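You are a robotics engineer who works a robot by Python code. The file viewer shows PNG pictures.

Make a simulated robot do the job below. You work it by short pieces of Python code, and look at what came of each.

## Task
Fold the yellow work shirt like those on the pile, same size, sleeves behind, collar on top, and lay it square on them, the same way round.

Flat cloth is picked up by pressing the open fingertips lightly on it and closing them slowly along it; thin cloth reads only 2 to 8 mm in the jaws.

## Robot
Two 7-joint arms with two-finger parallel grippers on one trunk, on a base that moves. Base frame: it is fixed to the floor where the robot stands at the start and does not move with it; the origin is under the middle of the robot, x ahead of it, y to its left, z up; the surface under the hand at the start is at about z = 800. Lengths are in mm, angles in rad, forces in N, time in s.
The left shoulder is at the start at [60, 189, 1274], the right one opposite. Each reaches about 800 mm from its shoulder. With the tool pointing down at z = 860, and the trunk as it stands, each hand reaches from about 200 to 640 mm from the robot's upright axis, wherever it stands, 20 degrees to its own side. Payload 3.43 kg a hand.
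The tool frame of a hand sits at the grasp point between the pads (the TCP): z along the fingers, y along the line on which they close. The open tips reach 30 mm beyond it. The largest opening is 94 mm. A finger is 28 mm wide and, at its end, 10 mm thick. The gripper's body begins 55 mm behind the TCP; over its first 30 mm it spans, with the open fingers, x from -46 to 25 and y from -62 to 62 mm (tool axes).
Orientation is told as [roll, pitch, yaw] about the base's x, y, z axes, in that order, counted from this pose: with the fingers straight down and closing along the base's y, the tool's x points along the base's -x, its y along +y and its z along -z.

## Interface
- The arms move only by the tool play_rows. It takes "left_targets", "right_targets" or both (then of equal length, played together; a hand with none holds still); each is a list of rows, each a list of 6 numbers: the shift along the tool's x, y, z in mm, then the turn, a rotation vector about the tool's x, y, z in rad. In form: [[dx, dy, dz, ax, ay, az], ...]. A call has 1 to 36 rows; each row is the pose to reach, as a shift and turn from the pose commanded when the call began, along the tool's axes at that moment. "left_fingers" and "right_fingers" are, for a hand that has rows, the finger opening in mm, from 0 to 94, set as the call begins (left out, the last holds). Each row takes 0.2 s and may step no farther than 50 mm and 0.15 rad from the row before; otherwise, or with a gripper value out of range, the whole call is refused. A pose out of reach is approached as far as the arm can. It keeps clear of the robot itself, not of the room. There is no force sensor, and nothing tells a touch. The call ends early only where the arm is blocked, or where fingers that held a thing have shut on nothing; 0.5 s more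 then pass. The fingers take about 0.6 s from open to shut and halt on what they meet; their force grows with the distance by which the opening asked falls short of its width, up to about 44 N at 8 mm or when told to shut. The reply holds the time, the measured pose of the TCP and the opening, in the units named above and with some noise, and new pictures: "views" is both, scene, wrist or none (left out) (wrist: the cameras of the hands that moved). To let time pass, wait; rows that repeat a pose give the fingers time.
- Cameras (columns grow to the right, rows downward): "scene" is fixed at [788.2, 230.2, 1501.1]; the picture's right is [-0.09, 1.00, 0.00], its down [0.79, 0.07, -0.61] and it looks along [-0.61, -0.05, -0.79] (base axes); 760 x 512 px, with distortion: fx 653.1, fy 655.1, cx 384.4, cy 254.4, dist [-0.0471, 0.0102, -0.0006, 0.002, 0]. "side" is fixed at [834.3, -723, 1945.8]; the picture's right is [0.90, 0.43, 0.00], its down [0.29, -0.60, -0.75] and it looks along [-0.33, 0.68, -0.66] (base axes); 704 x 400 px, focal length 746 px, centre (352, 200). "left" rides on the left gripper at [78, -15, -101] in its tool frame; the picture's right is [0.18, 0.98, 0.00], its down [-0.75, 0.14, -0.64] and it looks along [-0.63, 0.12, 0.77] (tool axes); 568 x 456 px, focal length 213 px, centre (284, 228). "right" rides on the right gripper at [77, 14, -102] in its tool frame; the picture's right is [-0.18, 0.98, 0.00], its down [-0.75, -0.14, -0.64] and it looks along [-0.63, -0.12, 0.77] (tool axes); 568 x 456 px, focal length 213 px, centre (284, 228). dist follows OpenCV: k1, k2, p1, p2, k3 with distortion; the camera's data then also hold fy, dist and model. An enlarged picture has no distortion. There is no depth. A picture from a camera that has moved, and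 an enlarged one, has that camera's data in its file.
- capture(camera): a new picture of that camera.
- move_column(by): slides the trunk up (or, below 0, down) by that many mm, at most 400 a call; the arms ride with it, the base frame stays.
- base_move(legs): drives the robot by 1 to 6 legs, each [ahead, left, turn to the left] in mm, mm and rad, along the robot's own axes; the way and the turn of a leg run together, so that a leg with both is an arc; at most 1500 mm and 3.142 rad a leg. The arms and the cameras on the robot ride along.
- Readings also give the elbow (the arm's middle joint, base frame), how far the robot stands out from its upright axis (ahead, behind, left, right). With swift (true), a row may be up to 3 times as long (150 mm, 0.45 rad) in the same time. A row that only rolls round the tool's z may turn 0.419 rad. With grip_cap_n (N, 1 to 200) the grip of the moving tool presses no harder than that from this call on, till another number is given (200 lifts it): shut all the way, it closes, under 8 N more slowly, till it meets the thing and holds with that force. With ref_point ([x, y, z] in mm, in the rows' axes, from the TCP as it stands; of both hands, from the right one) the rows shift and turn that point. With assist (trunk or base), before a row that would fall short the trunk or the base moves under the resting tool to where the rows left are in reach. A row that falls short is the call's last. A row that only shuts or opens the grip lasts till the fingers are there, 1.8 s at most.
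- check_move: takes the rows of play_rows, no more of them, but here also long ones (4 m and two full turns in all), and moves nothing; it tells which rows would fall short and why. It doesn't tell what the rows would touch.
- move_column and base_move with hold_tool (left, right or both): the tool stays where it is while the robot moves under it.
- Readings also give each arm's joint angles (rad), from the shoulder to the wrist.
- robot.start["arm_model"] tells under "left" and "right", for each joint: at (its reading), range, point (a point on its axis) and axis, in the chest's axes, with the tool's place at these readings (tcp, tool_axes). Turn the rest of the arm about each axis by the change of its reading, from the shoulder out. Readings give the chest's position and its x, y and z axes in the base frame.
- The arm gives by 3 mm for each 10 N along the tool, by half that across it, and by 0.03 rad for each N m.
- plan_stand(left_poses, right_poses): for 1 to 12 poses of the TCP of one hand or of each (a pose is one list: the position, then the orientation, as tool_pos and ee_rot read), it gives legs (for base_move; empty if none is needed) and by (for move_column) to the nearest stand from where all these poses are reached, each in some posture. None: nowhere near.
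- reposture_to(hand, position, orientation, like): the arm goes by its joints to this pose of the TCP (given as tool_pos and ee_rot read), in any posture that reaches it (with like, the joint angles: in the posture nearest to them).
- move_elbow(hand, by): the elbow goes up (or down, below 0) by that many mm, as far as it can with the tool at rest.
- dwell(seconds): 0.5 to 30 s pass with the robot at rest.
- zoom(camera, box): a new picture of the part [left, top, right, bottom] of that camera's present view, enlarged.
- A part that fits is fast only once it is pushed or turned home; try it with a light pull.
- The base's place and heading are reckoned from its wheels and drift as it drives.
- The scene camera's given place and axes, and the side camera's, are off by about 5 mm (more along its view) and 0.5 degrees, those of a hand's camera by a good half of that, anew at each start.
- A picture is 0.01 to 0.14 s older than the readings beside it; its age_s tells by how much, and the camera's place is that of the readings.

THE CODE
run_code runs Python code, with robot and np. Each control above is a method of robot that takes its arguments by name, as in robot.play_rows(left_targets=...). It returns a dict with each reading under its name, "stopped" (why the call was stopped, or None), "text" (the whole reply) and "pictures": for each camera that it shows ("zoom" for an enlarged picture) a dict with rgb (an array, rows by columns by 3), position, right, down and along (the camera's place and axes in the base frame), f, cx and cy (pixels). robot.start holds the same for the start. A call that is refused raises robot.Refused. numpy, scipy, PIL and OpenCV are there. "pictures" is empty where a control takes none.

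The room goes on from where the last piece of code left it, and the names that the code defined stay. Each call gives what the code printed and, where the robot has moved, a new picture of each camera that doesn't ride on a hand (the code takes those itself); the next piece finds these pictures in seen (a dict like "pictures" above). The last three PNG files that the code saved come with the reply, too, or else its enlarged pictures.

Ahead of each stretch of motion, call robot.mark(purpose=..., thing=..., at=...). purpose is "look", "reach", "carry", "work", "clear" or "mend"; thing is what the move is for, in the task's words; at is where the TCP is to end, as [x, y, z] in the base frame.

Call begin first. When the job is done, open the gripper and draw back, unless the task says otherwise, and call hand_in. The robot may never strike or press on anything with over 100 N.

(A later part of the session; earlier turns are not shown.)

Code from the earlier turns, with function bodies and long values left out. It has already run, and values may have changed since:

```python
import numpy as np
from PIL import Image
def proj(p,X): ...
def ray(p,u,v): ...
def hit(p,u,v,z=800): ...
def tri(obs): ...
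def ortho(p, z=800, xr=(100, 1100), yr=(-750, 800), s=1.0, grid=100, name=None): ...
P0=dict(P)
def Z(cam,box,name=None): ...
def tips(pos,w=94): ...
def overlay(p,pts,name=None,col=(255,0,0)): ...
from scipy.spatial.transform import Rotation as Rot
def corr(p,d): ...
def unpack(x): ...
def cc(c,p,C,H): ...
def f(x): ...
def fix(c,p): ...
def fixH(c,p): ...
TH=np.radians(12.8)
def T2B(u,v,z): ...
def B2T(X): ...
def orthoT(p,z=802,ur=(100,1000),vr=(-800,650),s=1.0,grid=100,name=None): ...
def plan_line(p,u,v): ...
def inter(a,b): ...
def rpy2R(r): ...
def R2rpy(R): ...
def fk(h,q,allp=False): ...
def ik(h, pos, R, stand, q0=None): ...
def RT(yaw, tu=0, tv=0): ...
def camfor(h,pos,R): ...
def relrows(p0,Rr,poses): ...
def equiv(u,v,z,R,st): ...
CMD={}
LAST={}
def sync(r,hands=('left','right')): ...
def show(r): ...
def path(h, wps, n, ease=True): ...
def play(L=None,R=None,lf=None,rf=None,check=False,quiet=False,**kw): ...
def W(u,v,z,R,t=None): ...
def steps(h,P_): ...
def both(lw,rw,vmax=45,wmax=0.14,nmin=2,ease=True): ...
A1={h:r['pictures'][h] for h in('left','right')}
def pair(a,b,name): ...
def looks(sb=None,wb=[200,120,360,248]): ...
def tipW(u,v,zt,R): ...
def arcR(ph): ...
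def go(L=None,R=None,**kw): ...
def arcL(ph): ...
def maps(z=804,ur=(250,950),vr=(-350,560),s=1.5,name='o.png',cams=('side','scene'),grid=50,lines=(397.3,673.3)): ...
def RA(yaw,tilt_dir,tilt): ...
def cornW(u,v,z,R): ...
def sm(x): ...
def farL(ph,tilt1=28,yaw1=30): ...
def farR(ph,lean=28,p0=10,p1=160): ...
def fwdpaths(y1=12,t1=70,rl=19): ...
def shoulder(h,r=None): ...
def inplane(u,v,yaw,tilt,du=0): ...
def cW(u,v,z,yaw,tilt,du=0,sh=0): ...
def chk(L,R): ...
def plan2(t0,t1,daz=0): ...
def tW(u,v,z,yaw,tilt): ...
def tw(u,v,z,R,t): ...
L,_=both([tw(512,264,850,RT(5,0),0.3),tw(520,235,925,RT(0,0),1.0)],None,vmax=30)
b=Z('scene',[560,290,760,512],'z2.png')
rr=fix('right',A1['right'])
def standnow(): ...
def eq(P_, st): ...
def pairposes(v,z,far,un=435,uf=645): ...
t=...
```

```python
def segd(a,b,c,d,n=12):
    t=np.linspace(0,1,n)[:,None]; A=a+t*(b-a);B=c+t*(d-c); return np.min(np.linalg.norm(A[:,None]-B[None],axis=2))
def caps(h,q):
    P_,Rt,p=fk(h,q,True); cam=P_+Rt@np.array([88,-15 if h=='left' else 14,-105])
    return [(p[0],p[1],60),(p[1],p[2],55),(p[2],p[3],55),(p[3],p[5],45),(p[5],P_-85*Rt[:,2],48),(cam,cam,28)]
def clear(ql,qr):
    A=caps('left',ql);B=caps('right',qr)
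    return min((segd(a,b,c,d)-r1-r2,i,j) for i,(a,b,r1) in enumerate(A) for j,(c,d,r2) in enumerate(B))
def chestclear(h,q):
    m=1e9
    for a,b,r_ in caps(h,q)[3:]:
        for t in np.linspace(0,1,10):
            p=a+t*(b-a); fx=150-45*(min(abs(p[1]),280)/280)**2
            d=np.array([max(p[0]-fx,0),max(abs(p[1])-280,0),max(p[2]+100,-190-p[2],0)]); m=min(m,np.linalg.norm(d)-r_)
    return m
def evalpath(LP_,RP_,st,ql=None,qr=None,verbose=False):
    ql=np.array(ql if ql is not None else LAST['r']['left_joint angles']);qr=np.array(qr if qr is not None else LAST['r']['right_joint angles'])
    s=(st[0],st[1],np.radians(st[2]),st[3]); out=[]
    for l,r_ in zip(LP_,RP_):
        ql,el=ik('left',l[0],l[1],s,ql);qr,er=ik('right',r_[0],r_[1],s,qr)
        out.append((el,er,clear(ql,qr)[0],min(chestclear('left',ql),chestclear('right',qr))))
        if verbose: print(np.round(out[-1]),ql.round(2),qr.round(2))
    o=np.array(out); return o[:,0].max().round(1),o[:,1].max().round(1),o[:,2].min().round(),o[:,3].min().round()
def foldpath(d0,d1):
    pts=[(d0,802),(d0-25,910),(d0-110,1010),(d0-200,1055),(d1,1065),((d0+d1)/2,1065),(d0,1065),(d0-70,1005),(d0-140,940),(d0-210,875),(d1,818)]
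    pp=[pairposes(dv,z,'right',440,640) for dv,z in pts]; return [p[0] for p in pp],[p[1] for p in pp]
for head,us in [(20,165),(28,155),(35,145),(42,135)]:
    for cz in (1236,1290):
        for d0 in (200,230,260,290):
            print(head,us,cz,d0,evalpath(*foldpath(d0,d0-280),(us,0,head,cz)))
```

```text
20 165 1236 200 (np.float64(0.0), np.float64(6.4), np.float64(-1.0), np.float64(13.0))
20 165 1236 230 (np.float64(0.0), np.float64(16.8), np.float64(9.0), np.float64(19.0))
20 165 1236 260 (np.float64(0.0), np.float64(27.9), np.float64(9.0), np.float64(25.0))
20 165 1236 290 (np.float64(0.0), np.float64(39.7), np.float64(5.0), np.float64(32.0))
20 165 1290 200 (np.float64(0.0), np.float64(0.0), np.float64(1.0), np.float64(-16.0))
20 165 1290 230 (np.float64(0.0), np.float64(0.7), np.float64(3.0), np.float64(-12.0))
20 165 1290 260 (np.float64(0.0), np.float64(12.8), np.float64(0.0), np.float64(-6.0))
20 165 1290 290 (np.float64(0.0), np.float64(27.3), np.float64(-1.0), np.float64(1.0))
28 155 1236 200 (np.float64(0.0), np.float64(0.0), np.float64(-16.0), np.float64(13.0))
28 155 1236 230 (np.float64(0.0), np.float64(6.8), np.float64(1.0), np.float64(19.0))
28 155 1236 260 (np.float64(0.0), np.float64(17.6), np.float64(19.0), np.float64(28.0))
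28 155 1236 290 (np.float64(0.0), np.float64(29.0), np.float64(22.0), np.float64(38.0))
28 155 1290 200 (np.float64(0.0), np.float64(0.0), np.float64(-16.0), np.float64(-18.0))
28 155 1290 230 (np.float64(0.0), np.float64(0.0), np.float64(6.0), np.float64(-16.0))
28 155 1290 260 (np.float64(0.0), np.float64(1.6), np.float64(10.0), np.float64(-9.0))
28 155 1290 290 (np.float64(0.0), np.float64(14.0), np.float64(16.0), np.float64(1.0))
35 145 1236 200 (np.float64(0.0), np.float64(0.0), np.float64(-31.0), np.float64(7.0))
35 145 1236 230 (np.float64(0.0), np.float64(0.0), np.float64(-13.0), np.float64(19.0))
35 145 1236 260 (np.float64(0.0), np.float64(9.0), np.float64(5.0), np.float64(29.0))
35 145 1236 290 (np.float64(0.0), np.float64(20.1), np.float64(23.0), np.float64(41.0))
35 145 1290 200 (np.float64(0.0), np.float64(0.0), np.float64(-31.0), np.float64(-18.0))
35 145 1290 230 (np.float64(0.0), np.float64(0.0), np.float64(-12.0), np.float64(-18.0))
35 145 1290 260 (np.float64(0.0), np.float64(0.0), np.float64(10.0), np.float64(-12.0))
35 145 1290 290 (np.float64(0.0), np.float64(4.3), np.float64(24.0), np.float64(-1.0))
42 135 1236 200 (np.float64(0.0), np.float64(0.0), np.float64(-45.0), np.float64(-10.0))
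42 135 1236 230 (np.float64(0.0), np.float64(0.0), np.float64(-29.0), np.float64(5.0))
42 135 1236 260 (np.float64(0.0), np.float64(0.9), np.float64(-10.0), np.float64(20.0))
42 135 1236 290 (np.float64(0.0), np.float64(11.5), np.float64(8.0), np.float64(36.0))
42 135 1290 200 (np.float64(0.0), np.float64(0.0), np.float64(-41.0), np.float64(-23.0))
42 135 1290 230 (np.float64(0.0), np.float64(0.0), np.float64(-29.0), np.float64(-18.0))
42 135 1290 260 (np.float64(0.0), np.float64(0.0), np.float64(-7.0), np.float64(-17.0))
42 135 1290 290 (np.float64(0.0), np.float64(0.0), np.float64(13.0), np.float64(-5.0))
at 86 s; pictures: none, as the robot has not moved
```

```python
def evalv(LP_,RP_,st,ql=None,qr=None):
    ql=np.array(ql if ql is not None else LAST['r']['left_joint angles']);qr=np.array(qr if qr is not None else LAST['r']['right_joint angles'])
    s=(st[0],st[1],np.radians(st[2]),st[3])
    for l,r_ in zip(LP_,RP_):
        ql,el=ik('left',l[0],l[1],s,ql);qr,er=ik('right',r_[0],r_[1],s,qr)
        c=clear(ql,qr)
        print(B2T(l[0]).round().astype(int),f'err {el:.0f} {er:.0f} clr {c[0]:.0f} {c[1:]} chest {chestclear("left",ql):.0f} {chestclear("right",qr):.0f}',ql.round(1),qr.round(1))
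evalv(*foldpath(260,-20),(150,0,30,1250))
```

```text
[440 260 832] err 0 0 clr 37 (4, 5) chest 170 180 [-0.3  1.1  0.4  1.6  0.1  0.  -0.3] [-0.3  1.7 -0.2  1.  -0.   0.7  0.9]
[440 235 940] err 0 0 clr 37 (4, 5) chest 112 235 [-0.4  0.7  0.4  1.9  0.   0.1 -0.1] [-0.3  1.3 -0.2  1.4 -0.   0.7  0.8]
[ 440  150 1040] err 0 0 clr 37 (4, 5) chest 65 254 [-0.6  0.5  0.3  2.   0.   0.4  0.1] [-0.2  0.9 -0.2  1.8 -0.   0.6  0.7]
[ 440   60 1085] err 0 0 clr 37 (4, 5) chest 36 221 [-0.9  0.4  0.2  2.   0.   0.5  0.4] [ 0.   0.7 -0.2  2.  -0.   0.6  0.5]
[ 440  -20 1095] err 0 0 clr 17 (3, 1) chest 25 197 [-1.1  0.5  0.1  1.8  0.   0.7  0.6] [ 0.2  0.6 -0.2  2.2 -0.   0.6  0.3]
[ 440  120 1095] err 0 0 clr 37 (4, 5) chest 64 246 [-0.7  0.4  0.2  2.   0.   0.5  0.2] [-0.1  0.8 -0.2  1.9 -0.   0.7  0.6]
[ 440  260 1095] err 0 11 clr 31 (4, 5) chest 134 277 [-0.3  0.4  0.2  2.   0.   0.5 -0.2] [-0.3  1.  -0.2  1.4 -0.   0.9  0.9]
[ 440  190 1035] err 0 0 clr 37 (4, 5) chest 86 272 [-0.5  0.5  0.3  2.   0.   0.3  0. ] [-0.2  1.  -0.1  1.6 -0.   0.7  0.8]
[440 120 970] err 0 0 clr 37 (4, 5) chest 49 241 [-0.7  0.7  0.3  1.9  0.   0.2  0.2] [-0.1  1.  -0.   1.7 -0.   0.4  0.6]
[440  50 905] err 0 0 clr 37 (4, 5) chest 39 219 [-0.9  0.9  0.3  1.7  0.   0.2  0.4] [ 0.   1.1  0.1  1.8 -0.   0.2  0.5]
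[440 -20 848] err 0 0 clr 24 (2, 1) chest 39 216 [-1.1  1.1  0.3  1.5  0.   0.2  0.6] [ 0.2  1.2  0.1  1.8 -0.   0.1  0.3]
at 86 s; pictures: none, as the robot has not moved
```

```python
def drive(u,v,head,**kw):
    s0=standnow(); d=np.array([u-s0[0],v-s0[1]]); h0=np.radians(s0[2]); th=np.radians(head-s0[2])
    c,s=np.cos(-h0-th/2),np.sin(-h0-th/2); b=np.array([c*d[0]-s*d[1],s*d[0]+c*d[1]])*(1 if abs(th)<1e-3 else (th/2)/np.sin(th/2))
    r=robot.base_move(legs=[[float(b[0]),float(b[1]),float(th)]],**kw)
    old=dict(CMD); sync(r); show(r); print('stand',np.round(standnow(),1), 'stopped',r['stopped'])
    if 'hold_tool' in kw: print({h:(B2T(CMD[h][0])-B2T(old[h][0])).round(1) for h in CMD})
    return r
robot.mark(purpose='reach',thing='yellow work shirt, both shoulders',at=[float(x) for x in T2B(457,395,836)])
r=drive(150,168,30)
print(r['text'])
```

```text
t=87.6 stopped=None
 left: T=[347.6 521.1 955.3] err=[0. 0. 0.] rerr=[0. 0. 0.] w=49.7 q=[0.066, 0.632, 0.29, 2.176, -0.01, 0.04, -0.054]
 right: T=[454.9 183.4 959.5] err=[0. 0. 0.] rerr=[0. 0. 0.] w=50.2 q=[-0.246, 0.749, 0.042, 2.594, 0.01, -0.244, 0.234]
stand [ 151.3  163.    30.5 1232.9] stopped None
time: 87.6
left_tool_pos: [223.5, 585.2, 955.3]
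left_ee_rot: [0.002, 0.0, 0.757]
left_grip_width: 49.7
left_joint angles: [0.066, 0.632, 0.29, 2.176, -0.01, 0.04, -0.054]
left_elbow: [190.1, 549.8, 1430.1]
right_tool_pos: [403.0, 279.6, 959.5]
right_ee_rot: [-0.002, 0.0, 0.758]
right_grip_width: 50.2
right_joint angles: [-0.246, 0.749, 0.042, 2.594, 0.01, -0.244, 0.234]
right_elbow: [416.8, 306.1, 1437.1]
trunk travel left (down, up): [-805.0, 185.0]
robot x, y, heading: [111.4, 192.5, 0.756]
stands out: [390.0, 250.0, 260.0, 270.0]
chest position: [114.0, 195.4, 1232.9]
chest axes: [[0.7271, 0.6865, -0.0017], [-0.6865, 0.7271, 0.0011], [0.0021, 0.0004, 1.0]]
at 88 s; pictures: scene, side
```

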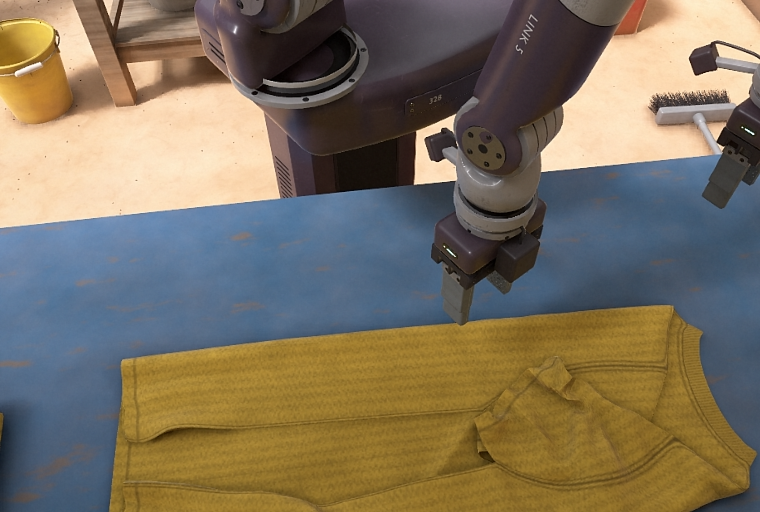

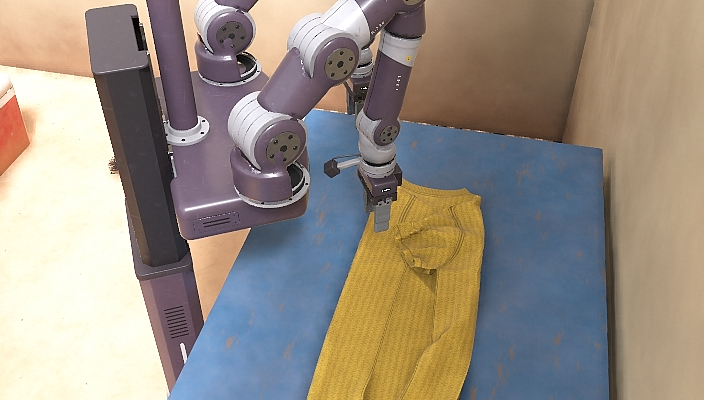

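```python
L,R=both([tipW(456,400,862,RT(0))],[tw(560,275,915,RT(8),0.5),tw(628,385,862,RT(-15),1.0)],vmax=35)
evalv(L[::3],R[::3],standnow())
r=go(L,R,lf=45,rf=45,views='wrist')
if r:
    A4=r['pictures']; pair(A4['left']['rgb'],A4['right']['rgb'],'w.png')
    zl=Z('left',[200,60,520,320],'z1.png'); zr=Z('right',[170,60,490,320],'z2.png')
```

```text
[355 513 951] err 0 0 clr 220 (2, 2) chest 106 33 [ 0.   0.7  0.3  2.1 -0.   0.1 -0.1] [-0.2  0.8  0.   2.5  0.  -0.2  0.3]
[388 476 931] err 0 0 clr 164 (4, 5) chest 109 123 [-0.1  0.7  0.3  2.1 -0.   0.  -0.1] [-0.2  0.9 -0.1  2.2 -0.   0.1  0.5]
[428 431 908] err 0 0 clr 43 (4, 5) chest 120 224 [-0.3  0.8  0.3  2.   0.   0.1 -0.1] [-0.2  1.1 -0.2  1.8 -0.   0.4  0.8]
[456 400 892] err 0 0 clr 17 (4, 5) chest 132 231 [-0.4  0.9  0.2  1.9  0.   0.1 -0.1] [-0.3  1.3 -0.2  1.5 -0.   0.6  1.1]
t=90.7 stopped=None
 left: T=[455.6 400.8 892.5] err=[-0.4  0.8  0.5] rerr=[-0.     0.002 -0.   ] w=44.9 q=[-0.414, 0.892, 0.274, 1.862, -0.009, 0.112, -0.11]
 right: T=[627.1 386.1 892.5] err=[-0.9  1.1  0.5] rerr=[-0.    -0.001  0.   ] w=45.1 q=[-0.293, 1.309, -0.199, 1.496, -0.005, 0.534, 1.091]
at 91 s; pictures: scene, side, w.png, z1.png, z2.png
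```

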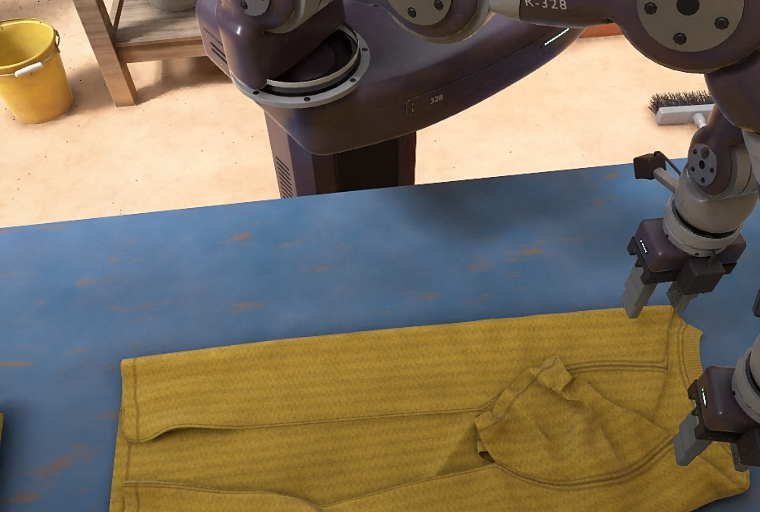

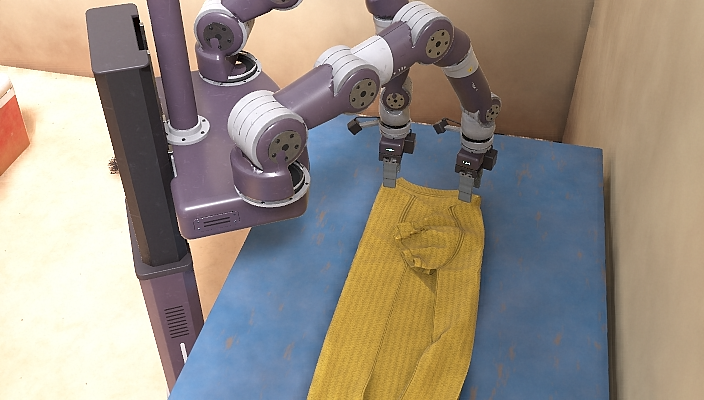

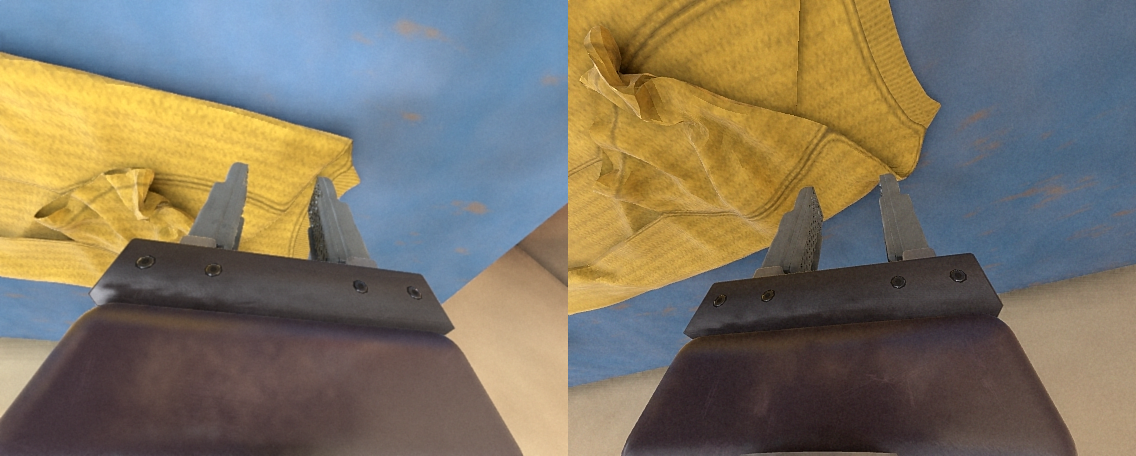

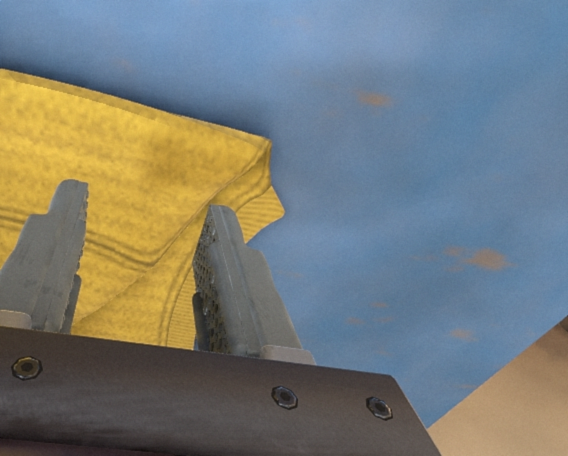

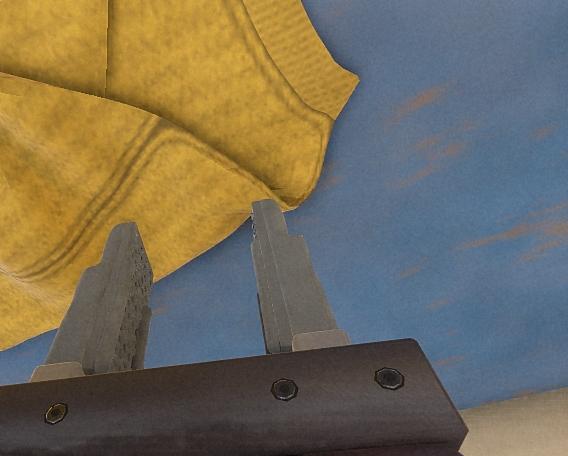

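```python
lz=fix('left',zl); rz=fix('right',zr); sb=fix('scene',b)
print('near collar tip: left',B2T(hit(lz,285,213,802)).round(1),'map',B2T(hit(sb,592,97,802)).round(1))
print('near corner: left',B2T(hit(lz,270,140,806)).round(1),'map',B2T(hit(sb,522,36,806)).round(1))
print('near shoulder pt: left',B2T(hit(lz,155,266,807)).round(1),'map',B2T(hit(sb,508,185,807)).round(1))
print('far collar tip: right',B2T(hit(rz,359,78,802)).round(1),'map',B2T(hit(sb,719,374,802)).round(1))
print('far neck: right',B2T(hit(rz,333,121,802)).round(1),'map',B2T(hit(sb,703,406,802)).round(1))
for z in (810,816,822): print('far shoulder pt',z,B2T(hit(rz,162,118,z)).round(1),B2T(hit(sb,535,341,z)).round(1),'corner',B2T(hit(rz,297,207,z)).round(1),B2T(hit(sb,698,462,z)).round(1))
a_=orthoT(rz,z=808,ur=(520,720),vr=(300,520),s=3,grid=20); b_=orthoT(lz,z=806,ur=(360,560),vr=(300,520),s=3,grid=20)
pair(np.array(b_),np.array(a_),'o.png')
```

```text
near collar tip: left [466.4 482.9 802. ] map [462.5 485.7 802. ]
near corner: left [429.4 457.9 806. ] map [422.6 461.6 806. ]
near shoulder pt: left [511.9 417.2 807. ] map [508.7 417.7 807. ]
far collar tip: right [615.1 471.9 802. ] map [615.  480.5 802. ]
far neck: right [628.3 457.  802. ] map [628.4 465.7 802. ]
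far shoulder pt 810 [589.9 384.6 810. ] [590.4 396.5 810. ] corner [660.3 428.1 810. ] [654.4 446.6 810. ]
far shoulder pt 816 [588.7 385.8 816. ] [592.4 393.4 816. ] corner [656.9 427.9 816. ] [655.8 443.1 816. ]
far shoulder pt 822 [587.6 387.  822. ] [594.4 390.4 822. ] corner [653.5 427.7 822. ] [657.2 439.6 822. ]
at 91 s; pictures: o.png
```

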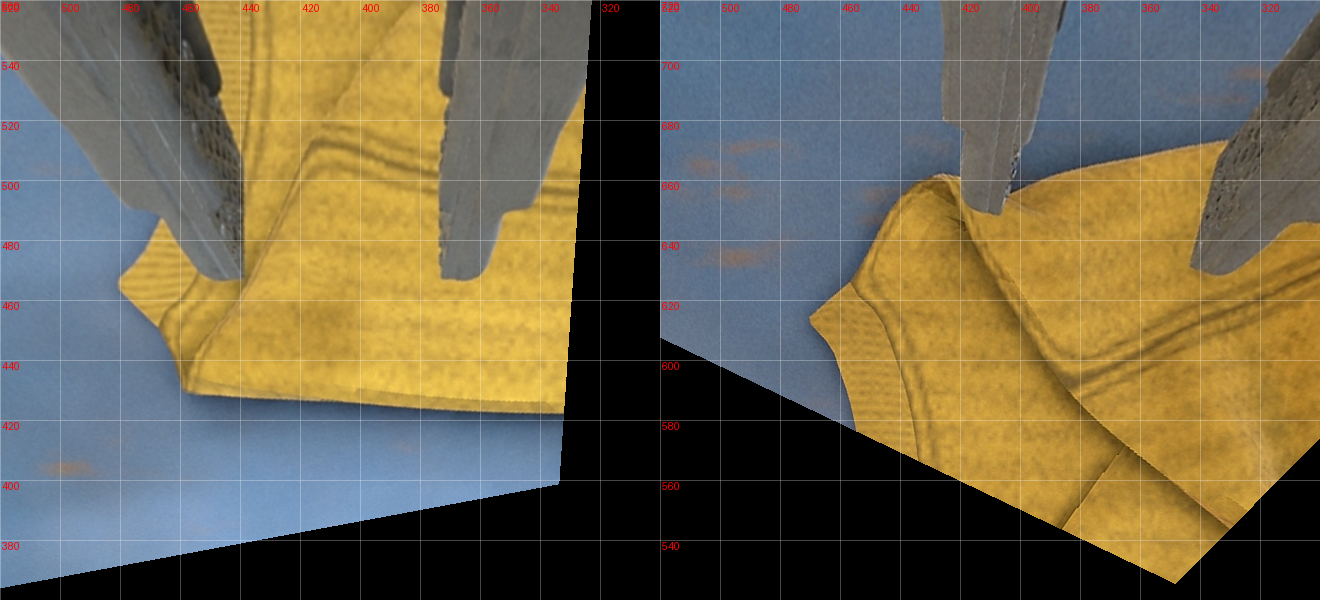

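```python
robot.mark(purpose='work',thing='yellow work shirt, smooth both shoulder folds outward',at=[float(x) for x in T2B(434,397,835)])
L,R=both([tipW(463,397,830,RT(0)),tipW(463,397,805,RT(0))],[tipW(625,381,835,RT(-21)),tipW(625,381,805,RT(-22))],vmax=14)
r=go(L,R,rf=8)
looks(wb=[150,60,420,277])
```

```text
t=92.4 stopped=None
 left: T=[462.5 398.3 836. ] err=[-0.5  1.3  1. ] rerr=[-0.     0.002 -0.   ] w=44.9 q=[-0.422, 1.068, 0.291, 1.712, -0.01, 0.068, -0.099]
 right: T=[624.5 381.6 835.9] err=[-0.5  0.6  0.9] rerr=[ 0.     0.002 -0.001] w=4.4 q=[-0.29, 1.442, -0.166, 1.388, 0.0, 0.476, 1.208]
at 92 s; pictures: scene, side, w.png
```

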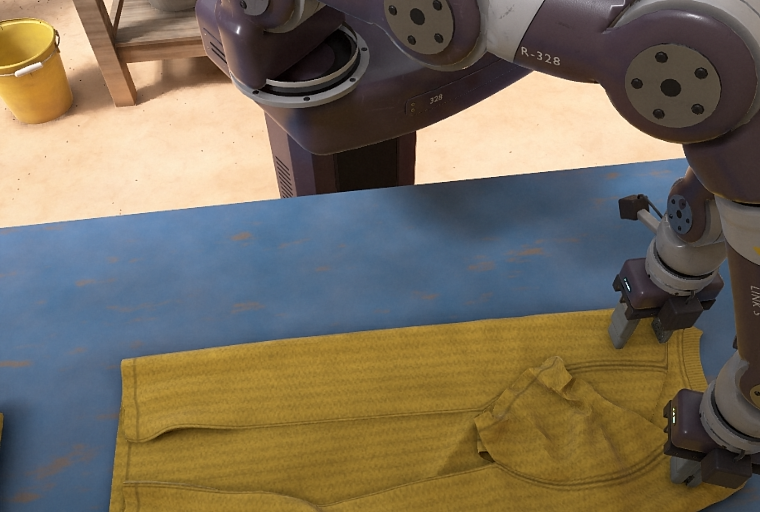

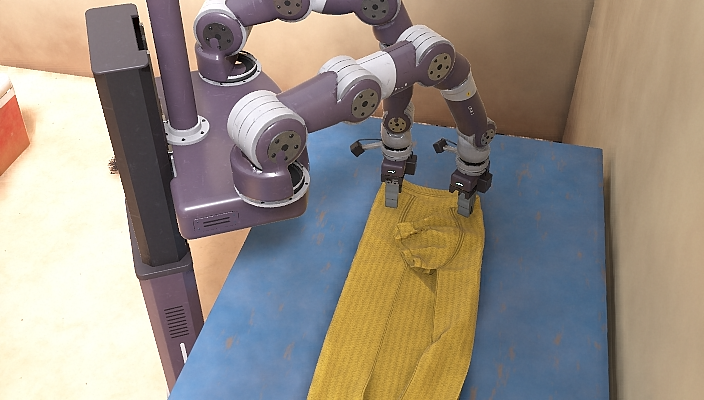

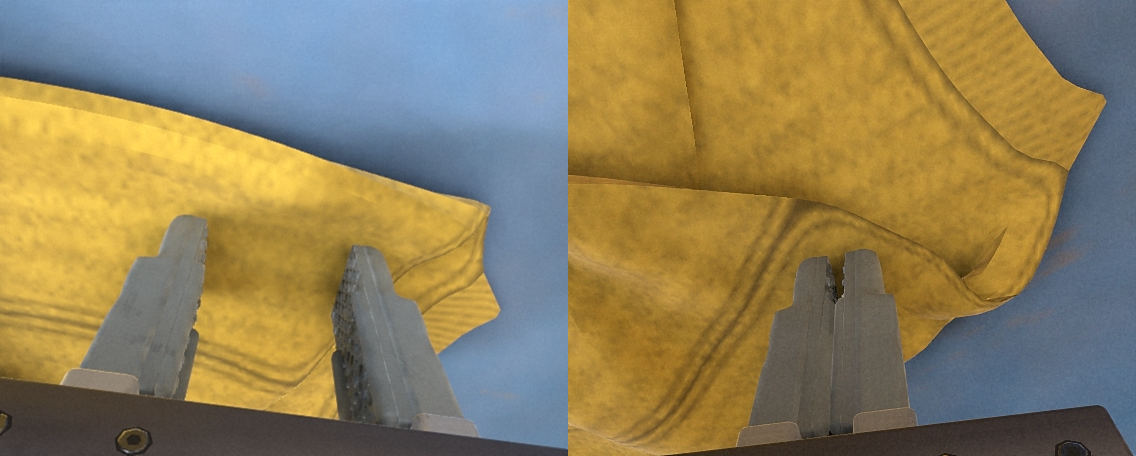

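```python
L,R=both([tipW(447,397,805,RT(0))],[tipW(641,387,805,RT(-20))],vmax=6)
r=go(L,R)
looks(wb=[150,60,420,277])
a=Z('side',[360,160,500,240],'z1.png')
```

```text
t=94.2 stopped=None
 left: T=[447.7 398.  835.7] err=[0.7 1.  0.7] rerr=[ 0.    -0.002 -0.   ] w=44.9 q=[-0.419, 1.042, 0.323, 1.759, -0.021, 0.012, -0.093]
 right: T=[640.4 388.1 835.9] err=[-0.6  1.1  0.9] rerr=[-0.002  0.    -0.003] w=7.7 q=[-0.276, 1.485, -0.185, 1.299, -0.002, 0.543, 1.162]
at 94 s; pictures: scene, side, w.png, z1.png
```

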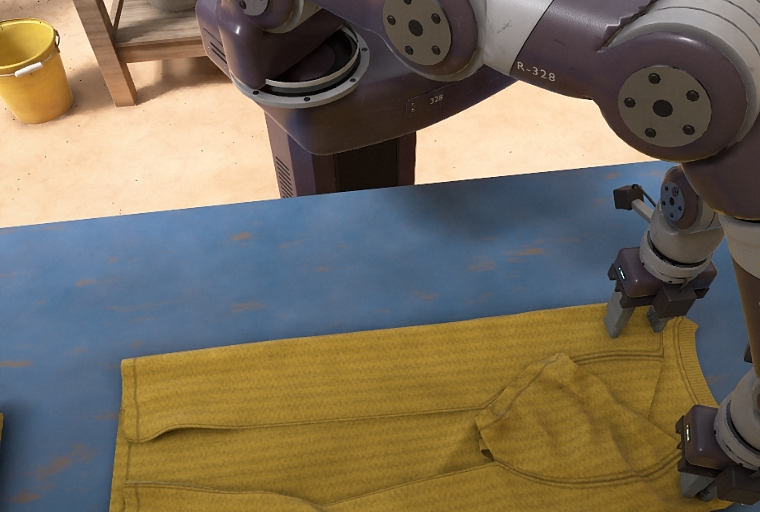

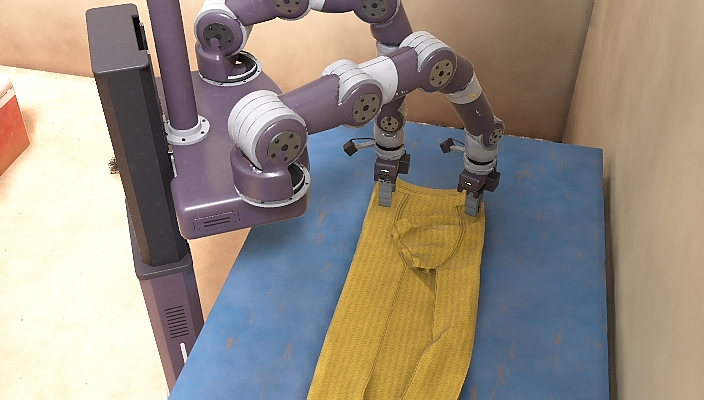

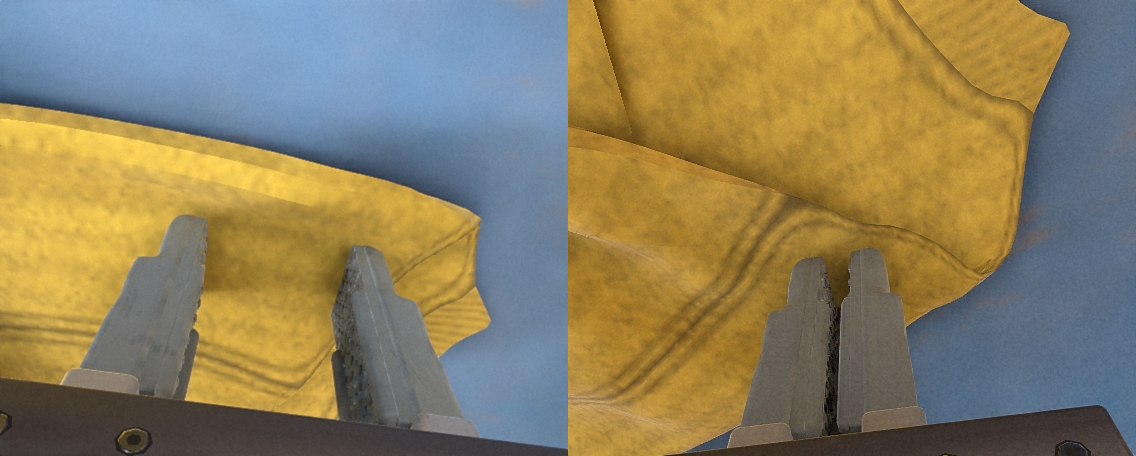

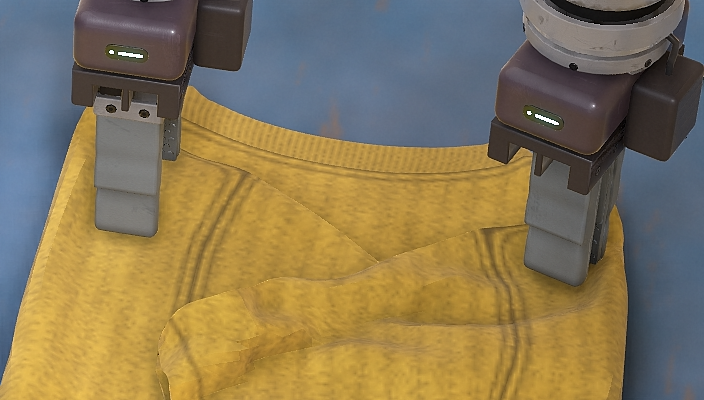

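```python
def wmaps(zl=806,zr=808,ul=(340,560),ur=(520,740),vr=(240,520),s=2.6):
    l=fix('left',robot.capture(camera='left')['pictures']['left']); r_=fix('right',robot.capture(camera='right')['pictures']['right'])
    pair(np.array(orthoT(l,z=zl,ur=ul,vr=vr,s=s,grid=20)),np.array(orthoT(r_,z=zr,ur=ur,vr=vr,s=s,grid=20)),'o2.png'); return l,r_
wmaps()
ps=maps(ur=(330,760),s=1.6,cams=('scene','side'),lines=(403,679),z=807)
```

```text
at 94 s; pictures: o2.png, o.png
```

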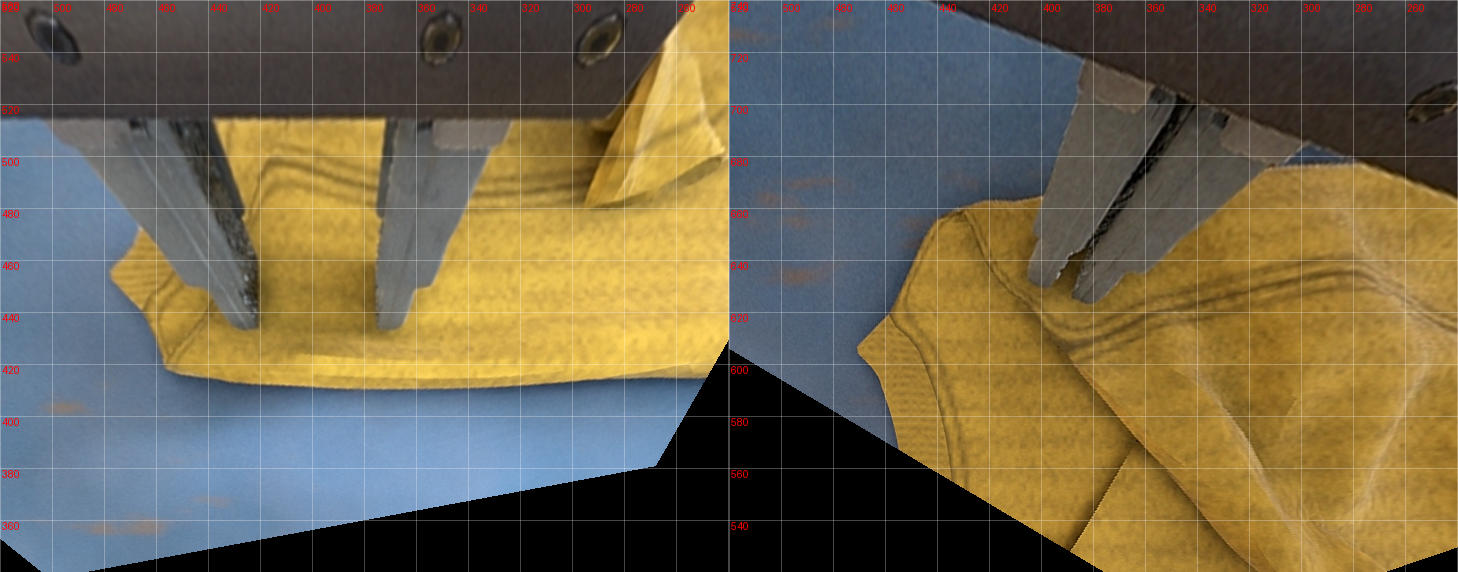

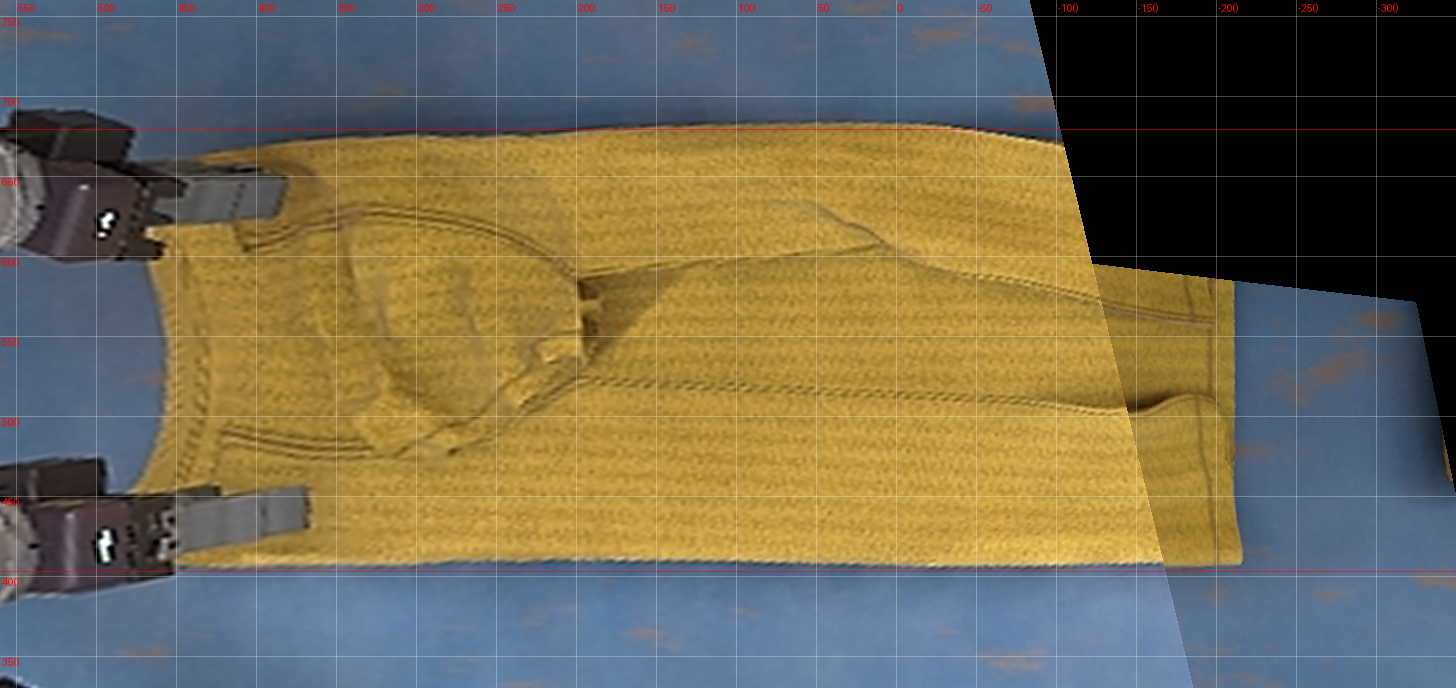

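```python
L,R=both([tipW(440,397,805.7,RT(0))],[tipW(653,390,804.3,RT(-18))],vmax=6)
r=go(L,R)
wmaps()
ps=maps(ur=(330,760),s=1.6,cams=('scene','side'),lines=(403,679),z=807)
```

```text
t=95.1 stopped=None
 left: T=[440.  398.  836.1] err=[0.  1.  0.4] rerr=[-0.002 -0.002 -0.   ] w=44.9 q=[-0.417, 1.03, 0.339, 1.778, -0.026, -0.009, -0.091]
 right: T=[651.6 391.7 836.2] err=[-1.4  1.7  1.9] rerr=[-0.002 -0.003 -0.001] w=7.7 q=[-0.265, 1.515, -0.199, 1.236, -0.01, 0.586, 1.122]
at 95 s; pictures: scene, side, o2.png, o.png
```

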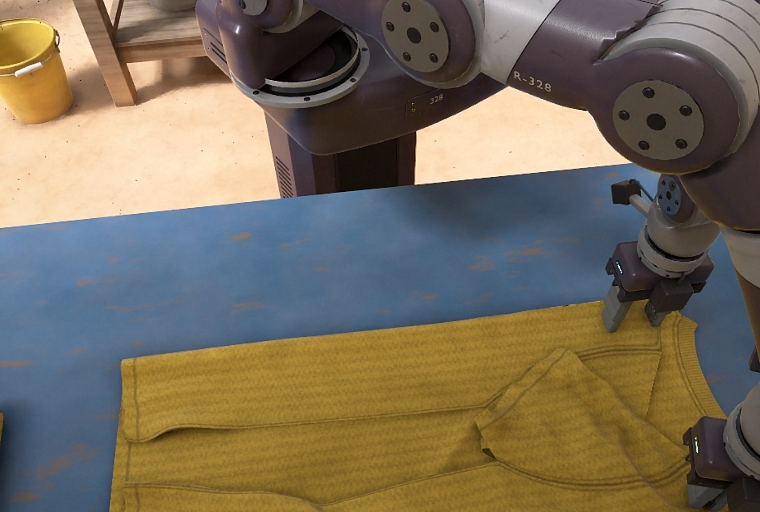

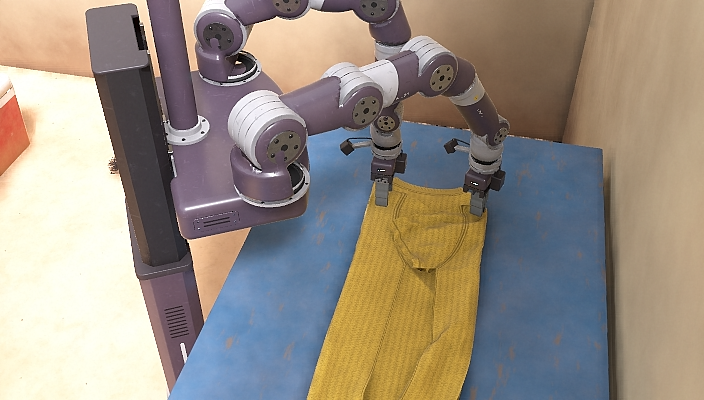

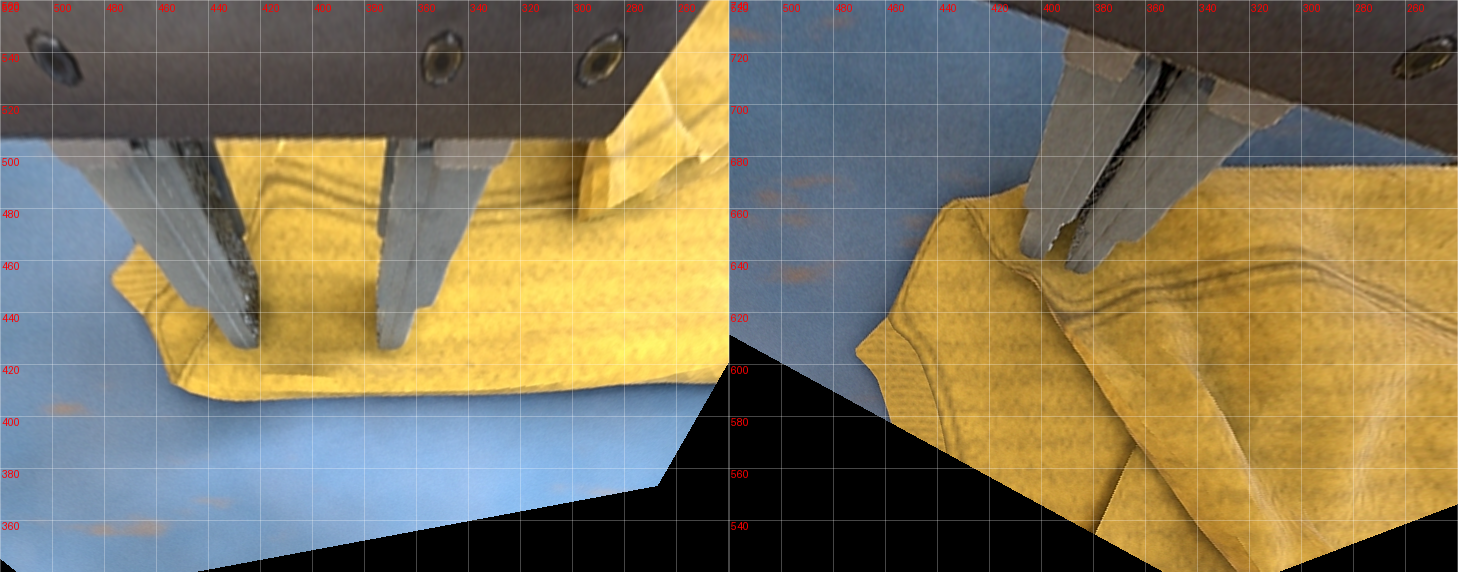

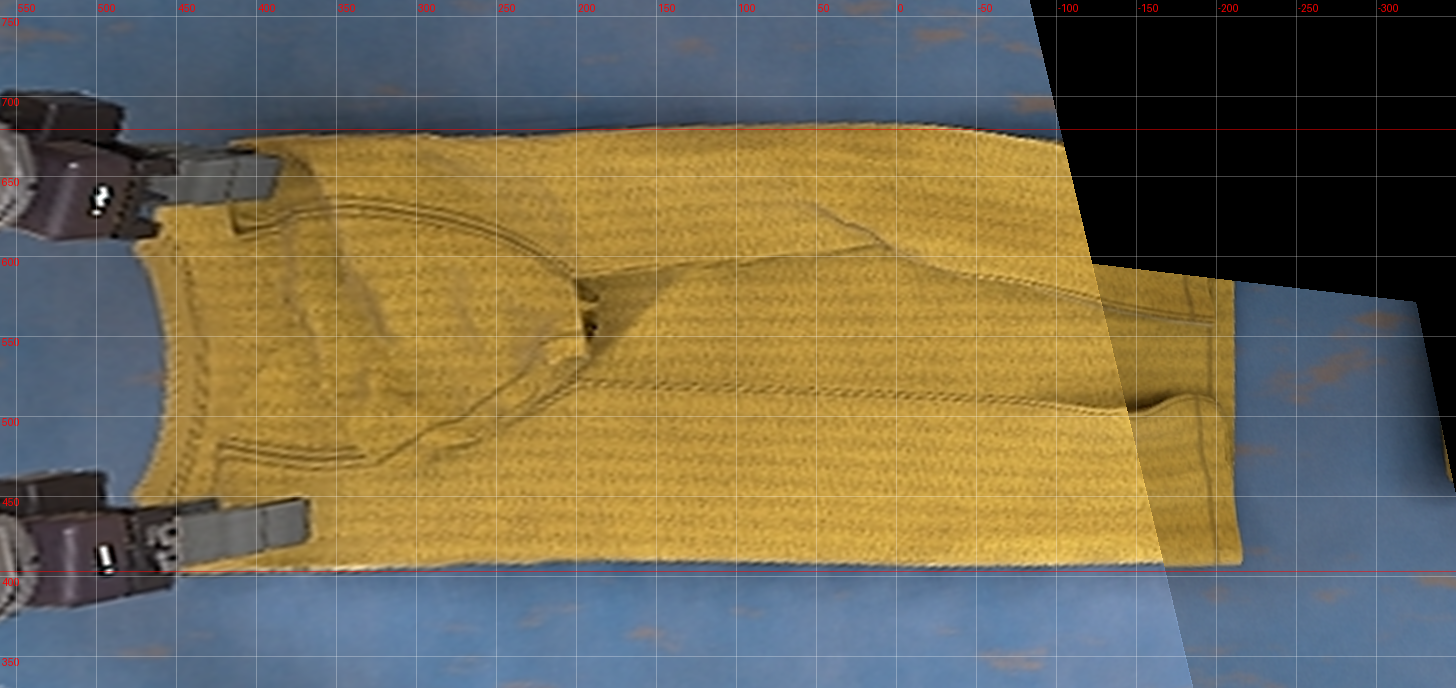

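```python
robot.mark(purpose='reach',thing='yellow work shirt, both shoulder corners',at=[float(x) for x in T2B(430,420,833)])
L,R=both([tw(440,397,822,RT(0),0.5)],[tw(653,390,824,RT(-15),0.5)],vmax=12)
r=go(L,R,quiet=True)
L,R=both([tw(431,419,820,RT(0),0.55),tw(430,419.5,803,RT(0),1)],[tw(647,407,822,RT(0,0,-3),0.55),tw(646,408.5,801,RT(0,0,-3.3),1)],vmax=10,wmax=0.08)
r=go(L,R,rf=46)
looks(wb=[170,90,420,290])
```

```text
t=98.3 stopped=None
 left: T=[429.4 420.5 835. ] err=[-0.6  1.   2. ] rerr=[-0.002 -0.     0.002] w=44.9 q=[-0.342, 0.99, 0.419, 1.747, -0.042, -0.016, -0.147]
 right: T=[644.8 411.8 832.8] err=[-1.2  1.6  1.8] rerr=[ 0.004 -0.001  0.002] w=45.8 q=[-0.316, 1.588, -0.211, 1.084, -0.058, 0.719, 0.89]
at 98 s; pictures: scene, side, w.png
```

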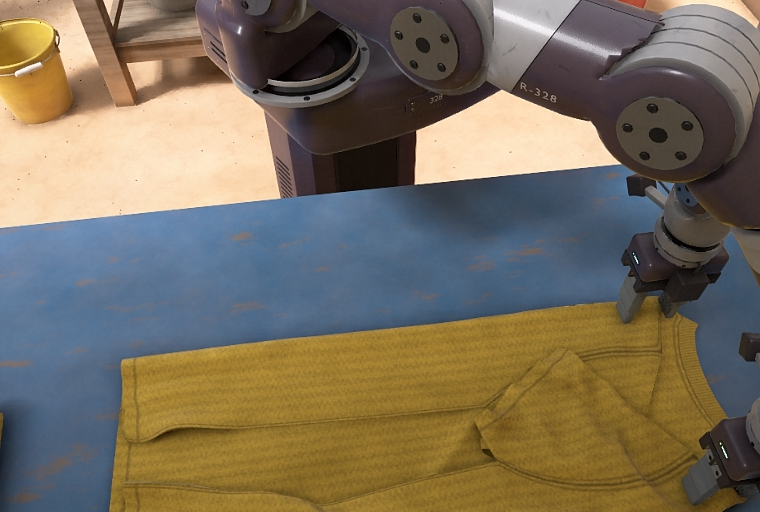

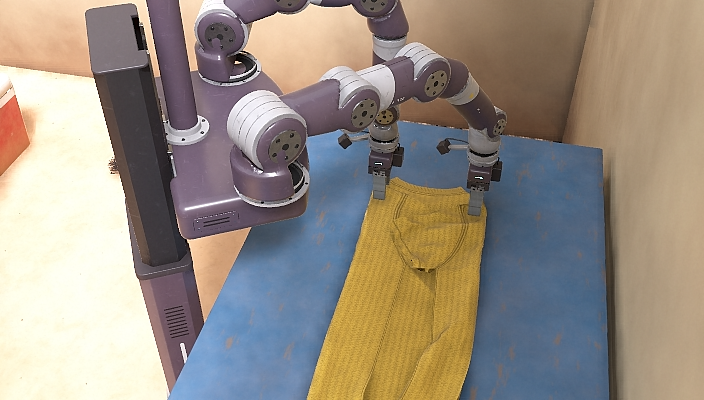

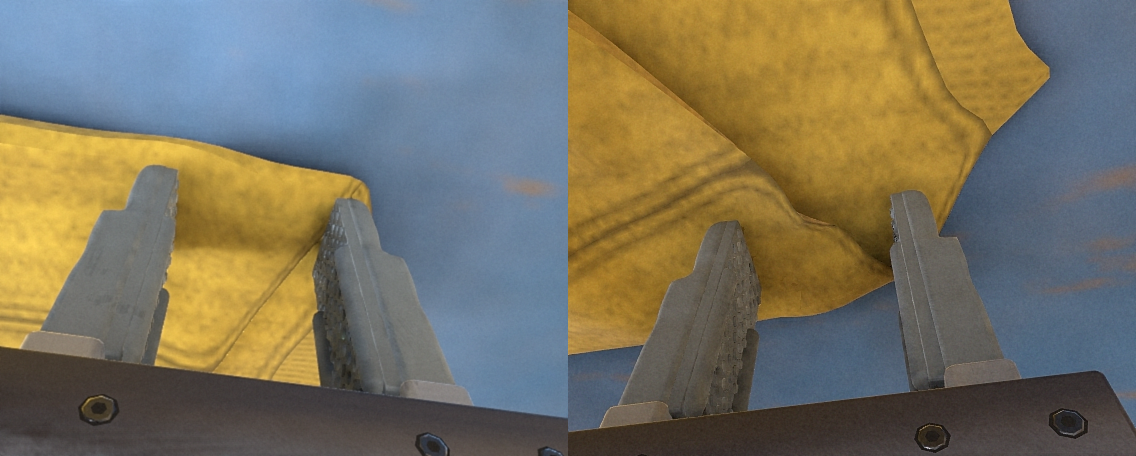

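```python
L=path('left',[tipW(430,410,802,RT(0))],2,ease=False); R=path('right',[tipW(646,399,800.3,RT(0,0,-4.8))],2,ease=False)
r=go(L,R,lf=26,rf=27,grip_cap_n=7)
looks(wb=[170,90,420,290])
Image.open('w.png').save('w0.png')
```

```text
t=99.9 stopped=None
 left: T=[430.2 411.6 834.9] err=[0.2 1.6 2.9] rerr=[-0.001 -0.003  0.002] w=25.5 q=[-0.37, 1.0, 0.403, 1.763, -0.07, -0.026, -0.091]
 right: T=[644.5 403.4 832.7] err=[-1.5  1.9  2.5] rerr=[ 0.007  0.001 -0.003] w=25.7 q=[-0.311, 1.58, -0.204, 1.098, -0.079, 0.728, 0.906]
at 100 s; pictures: scene, side, w.png, w0.png
```

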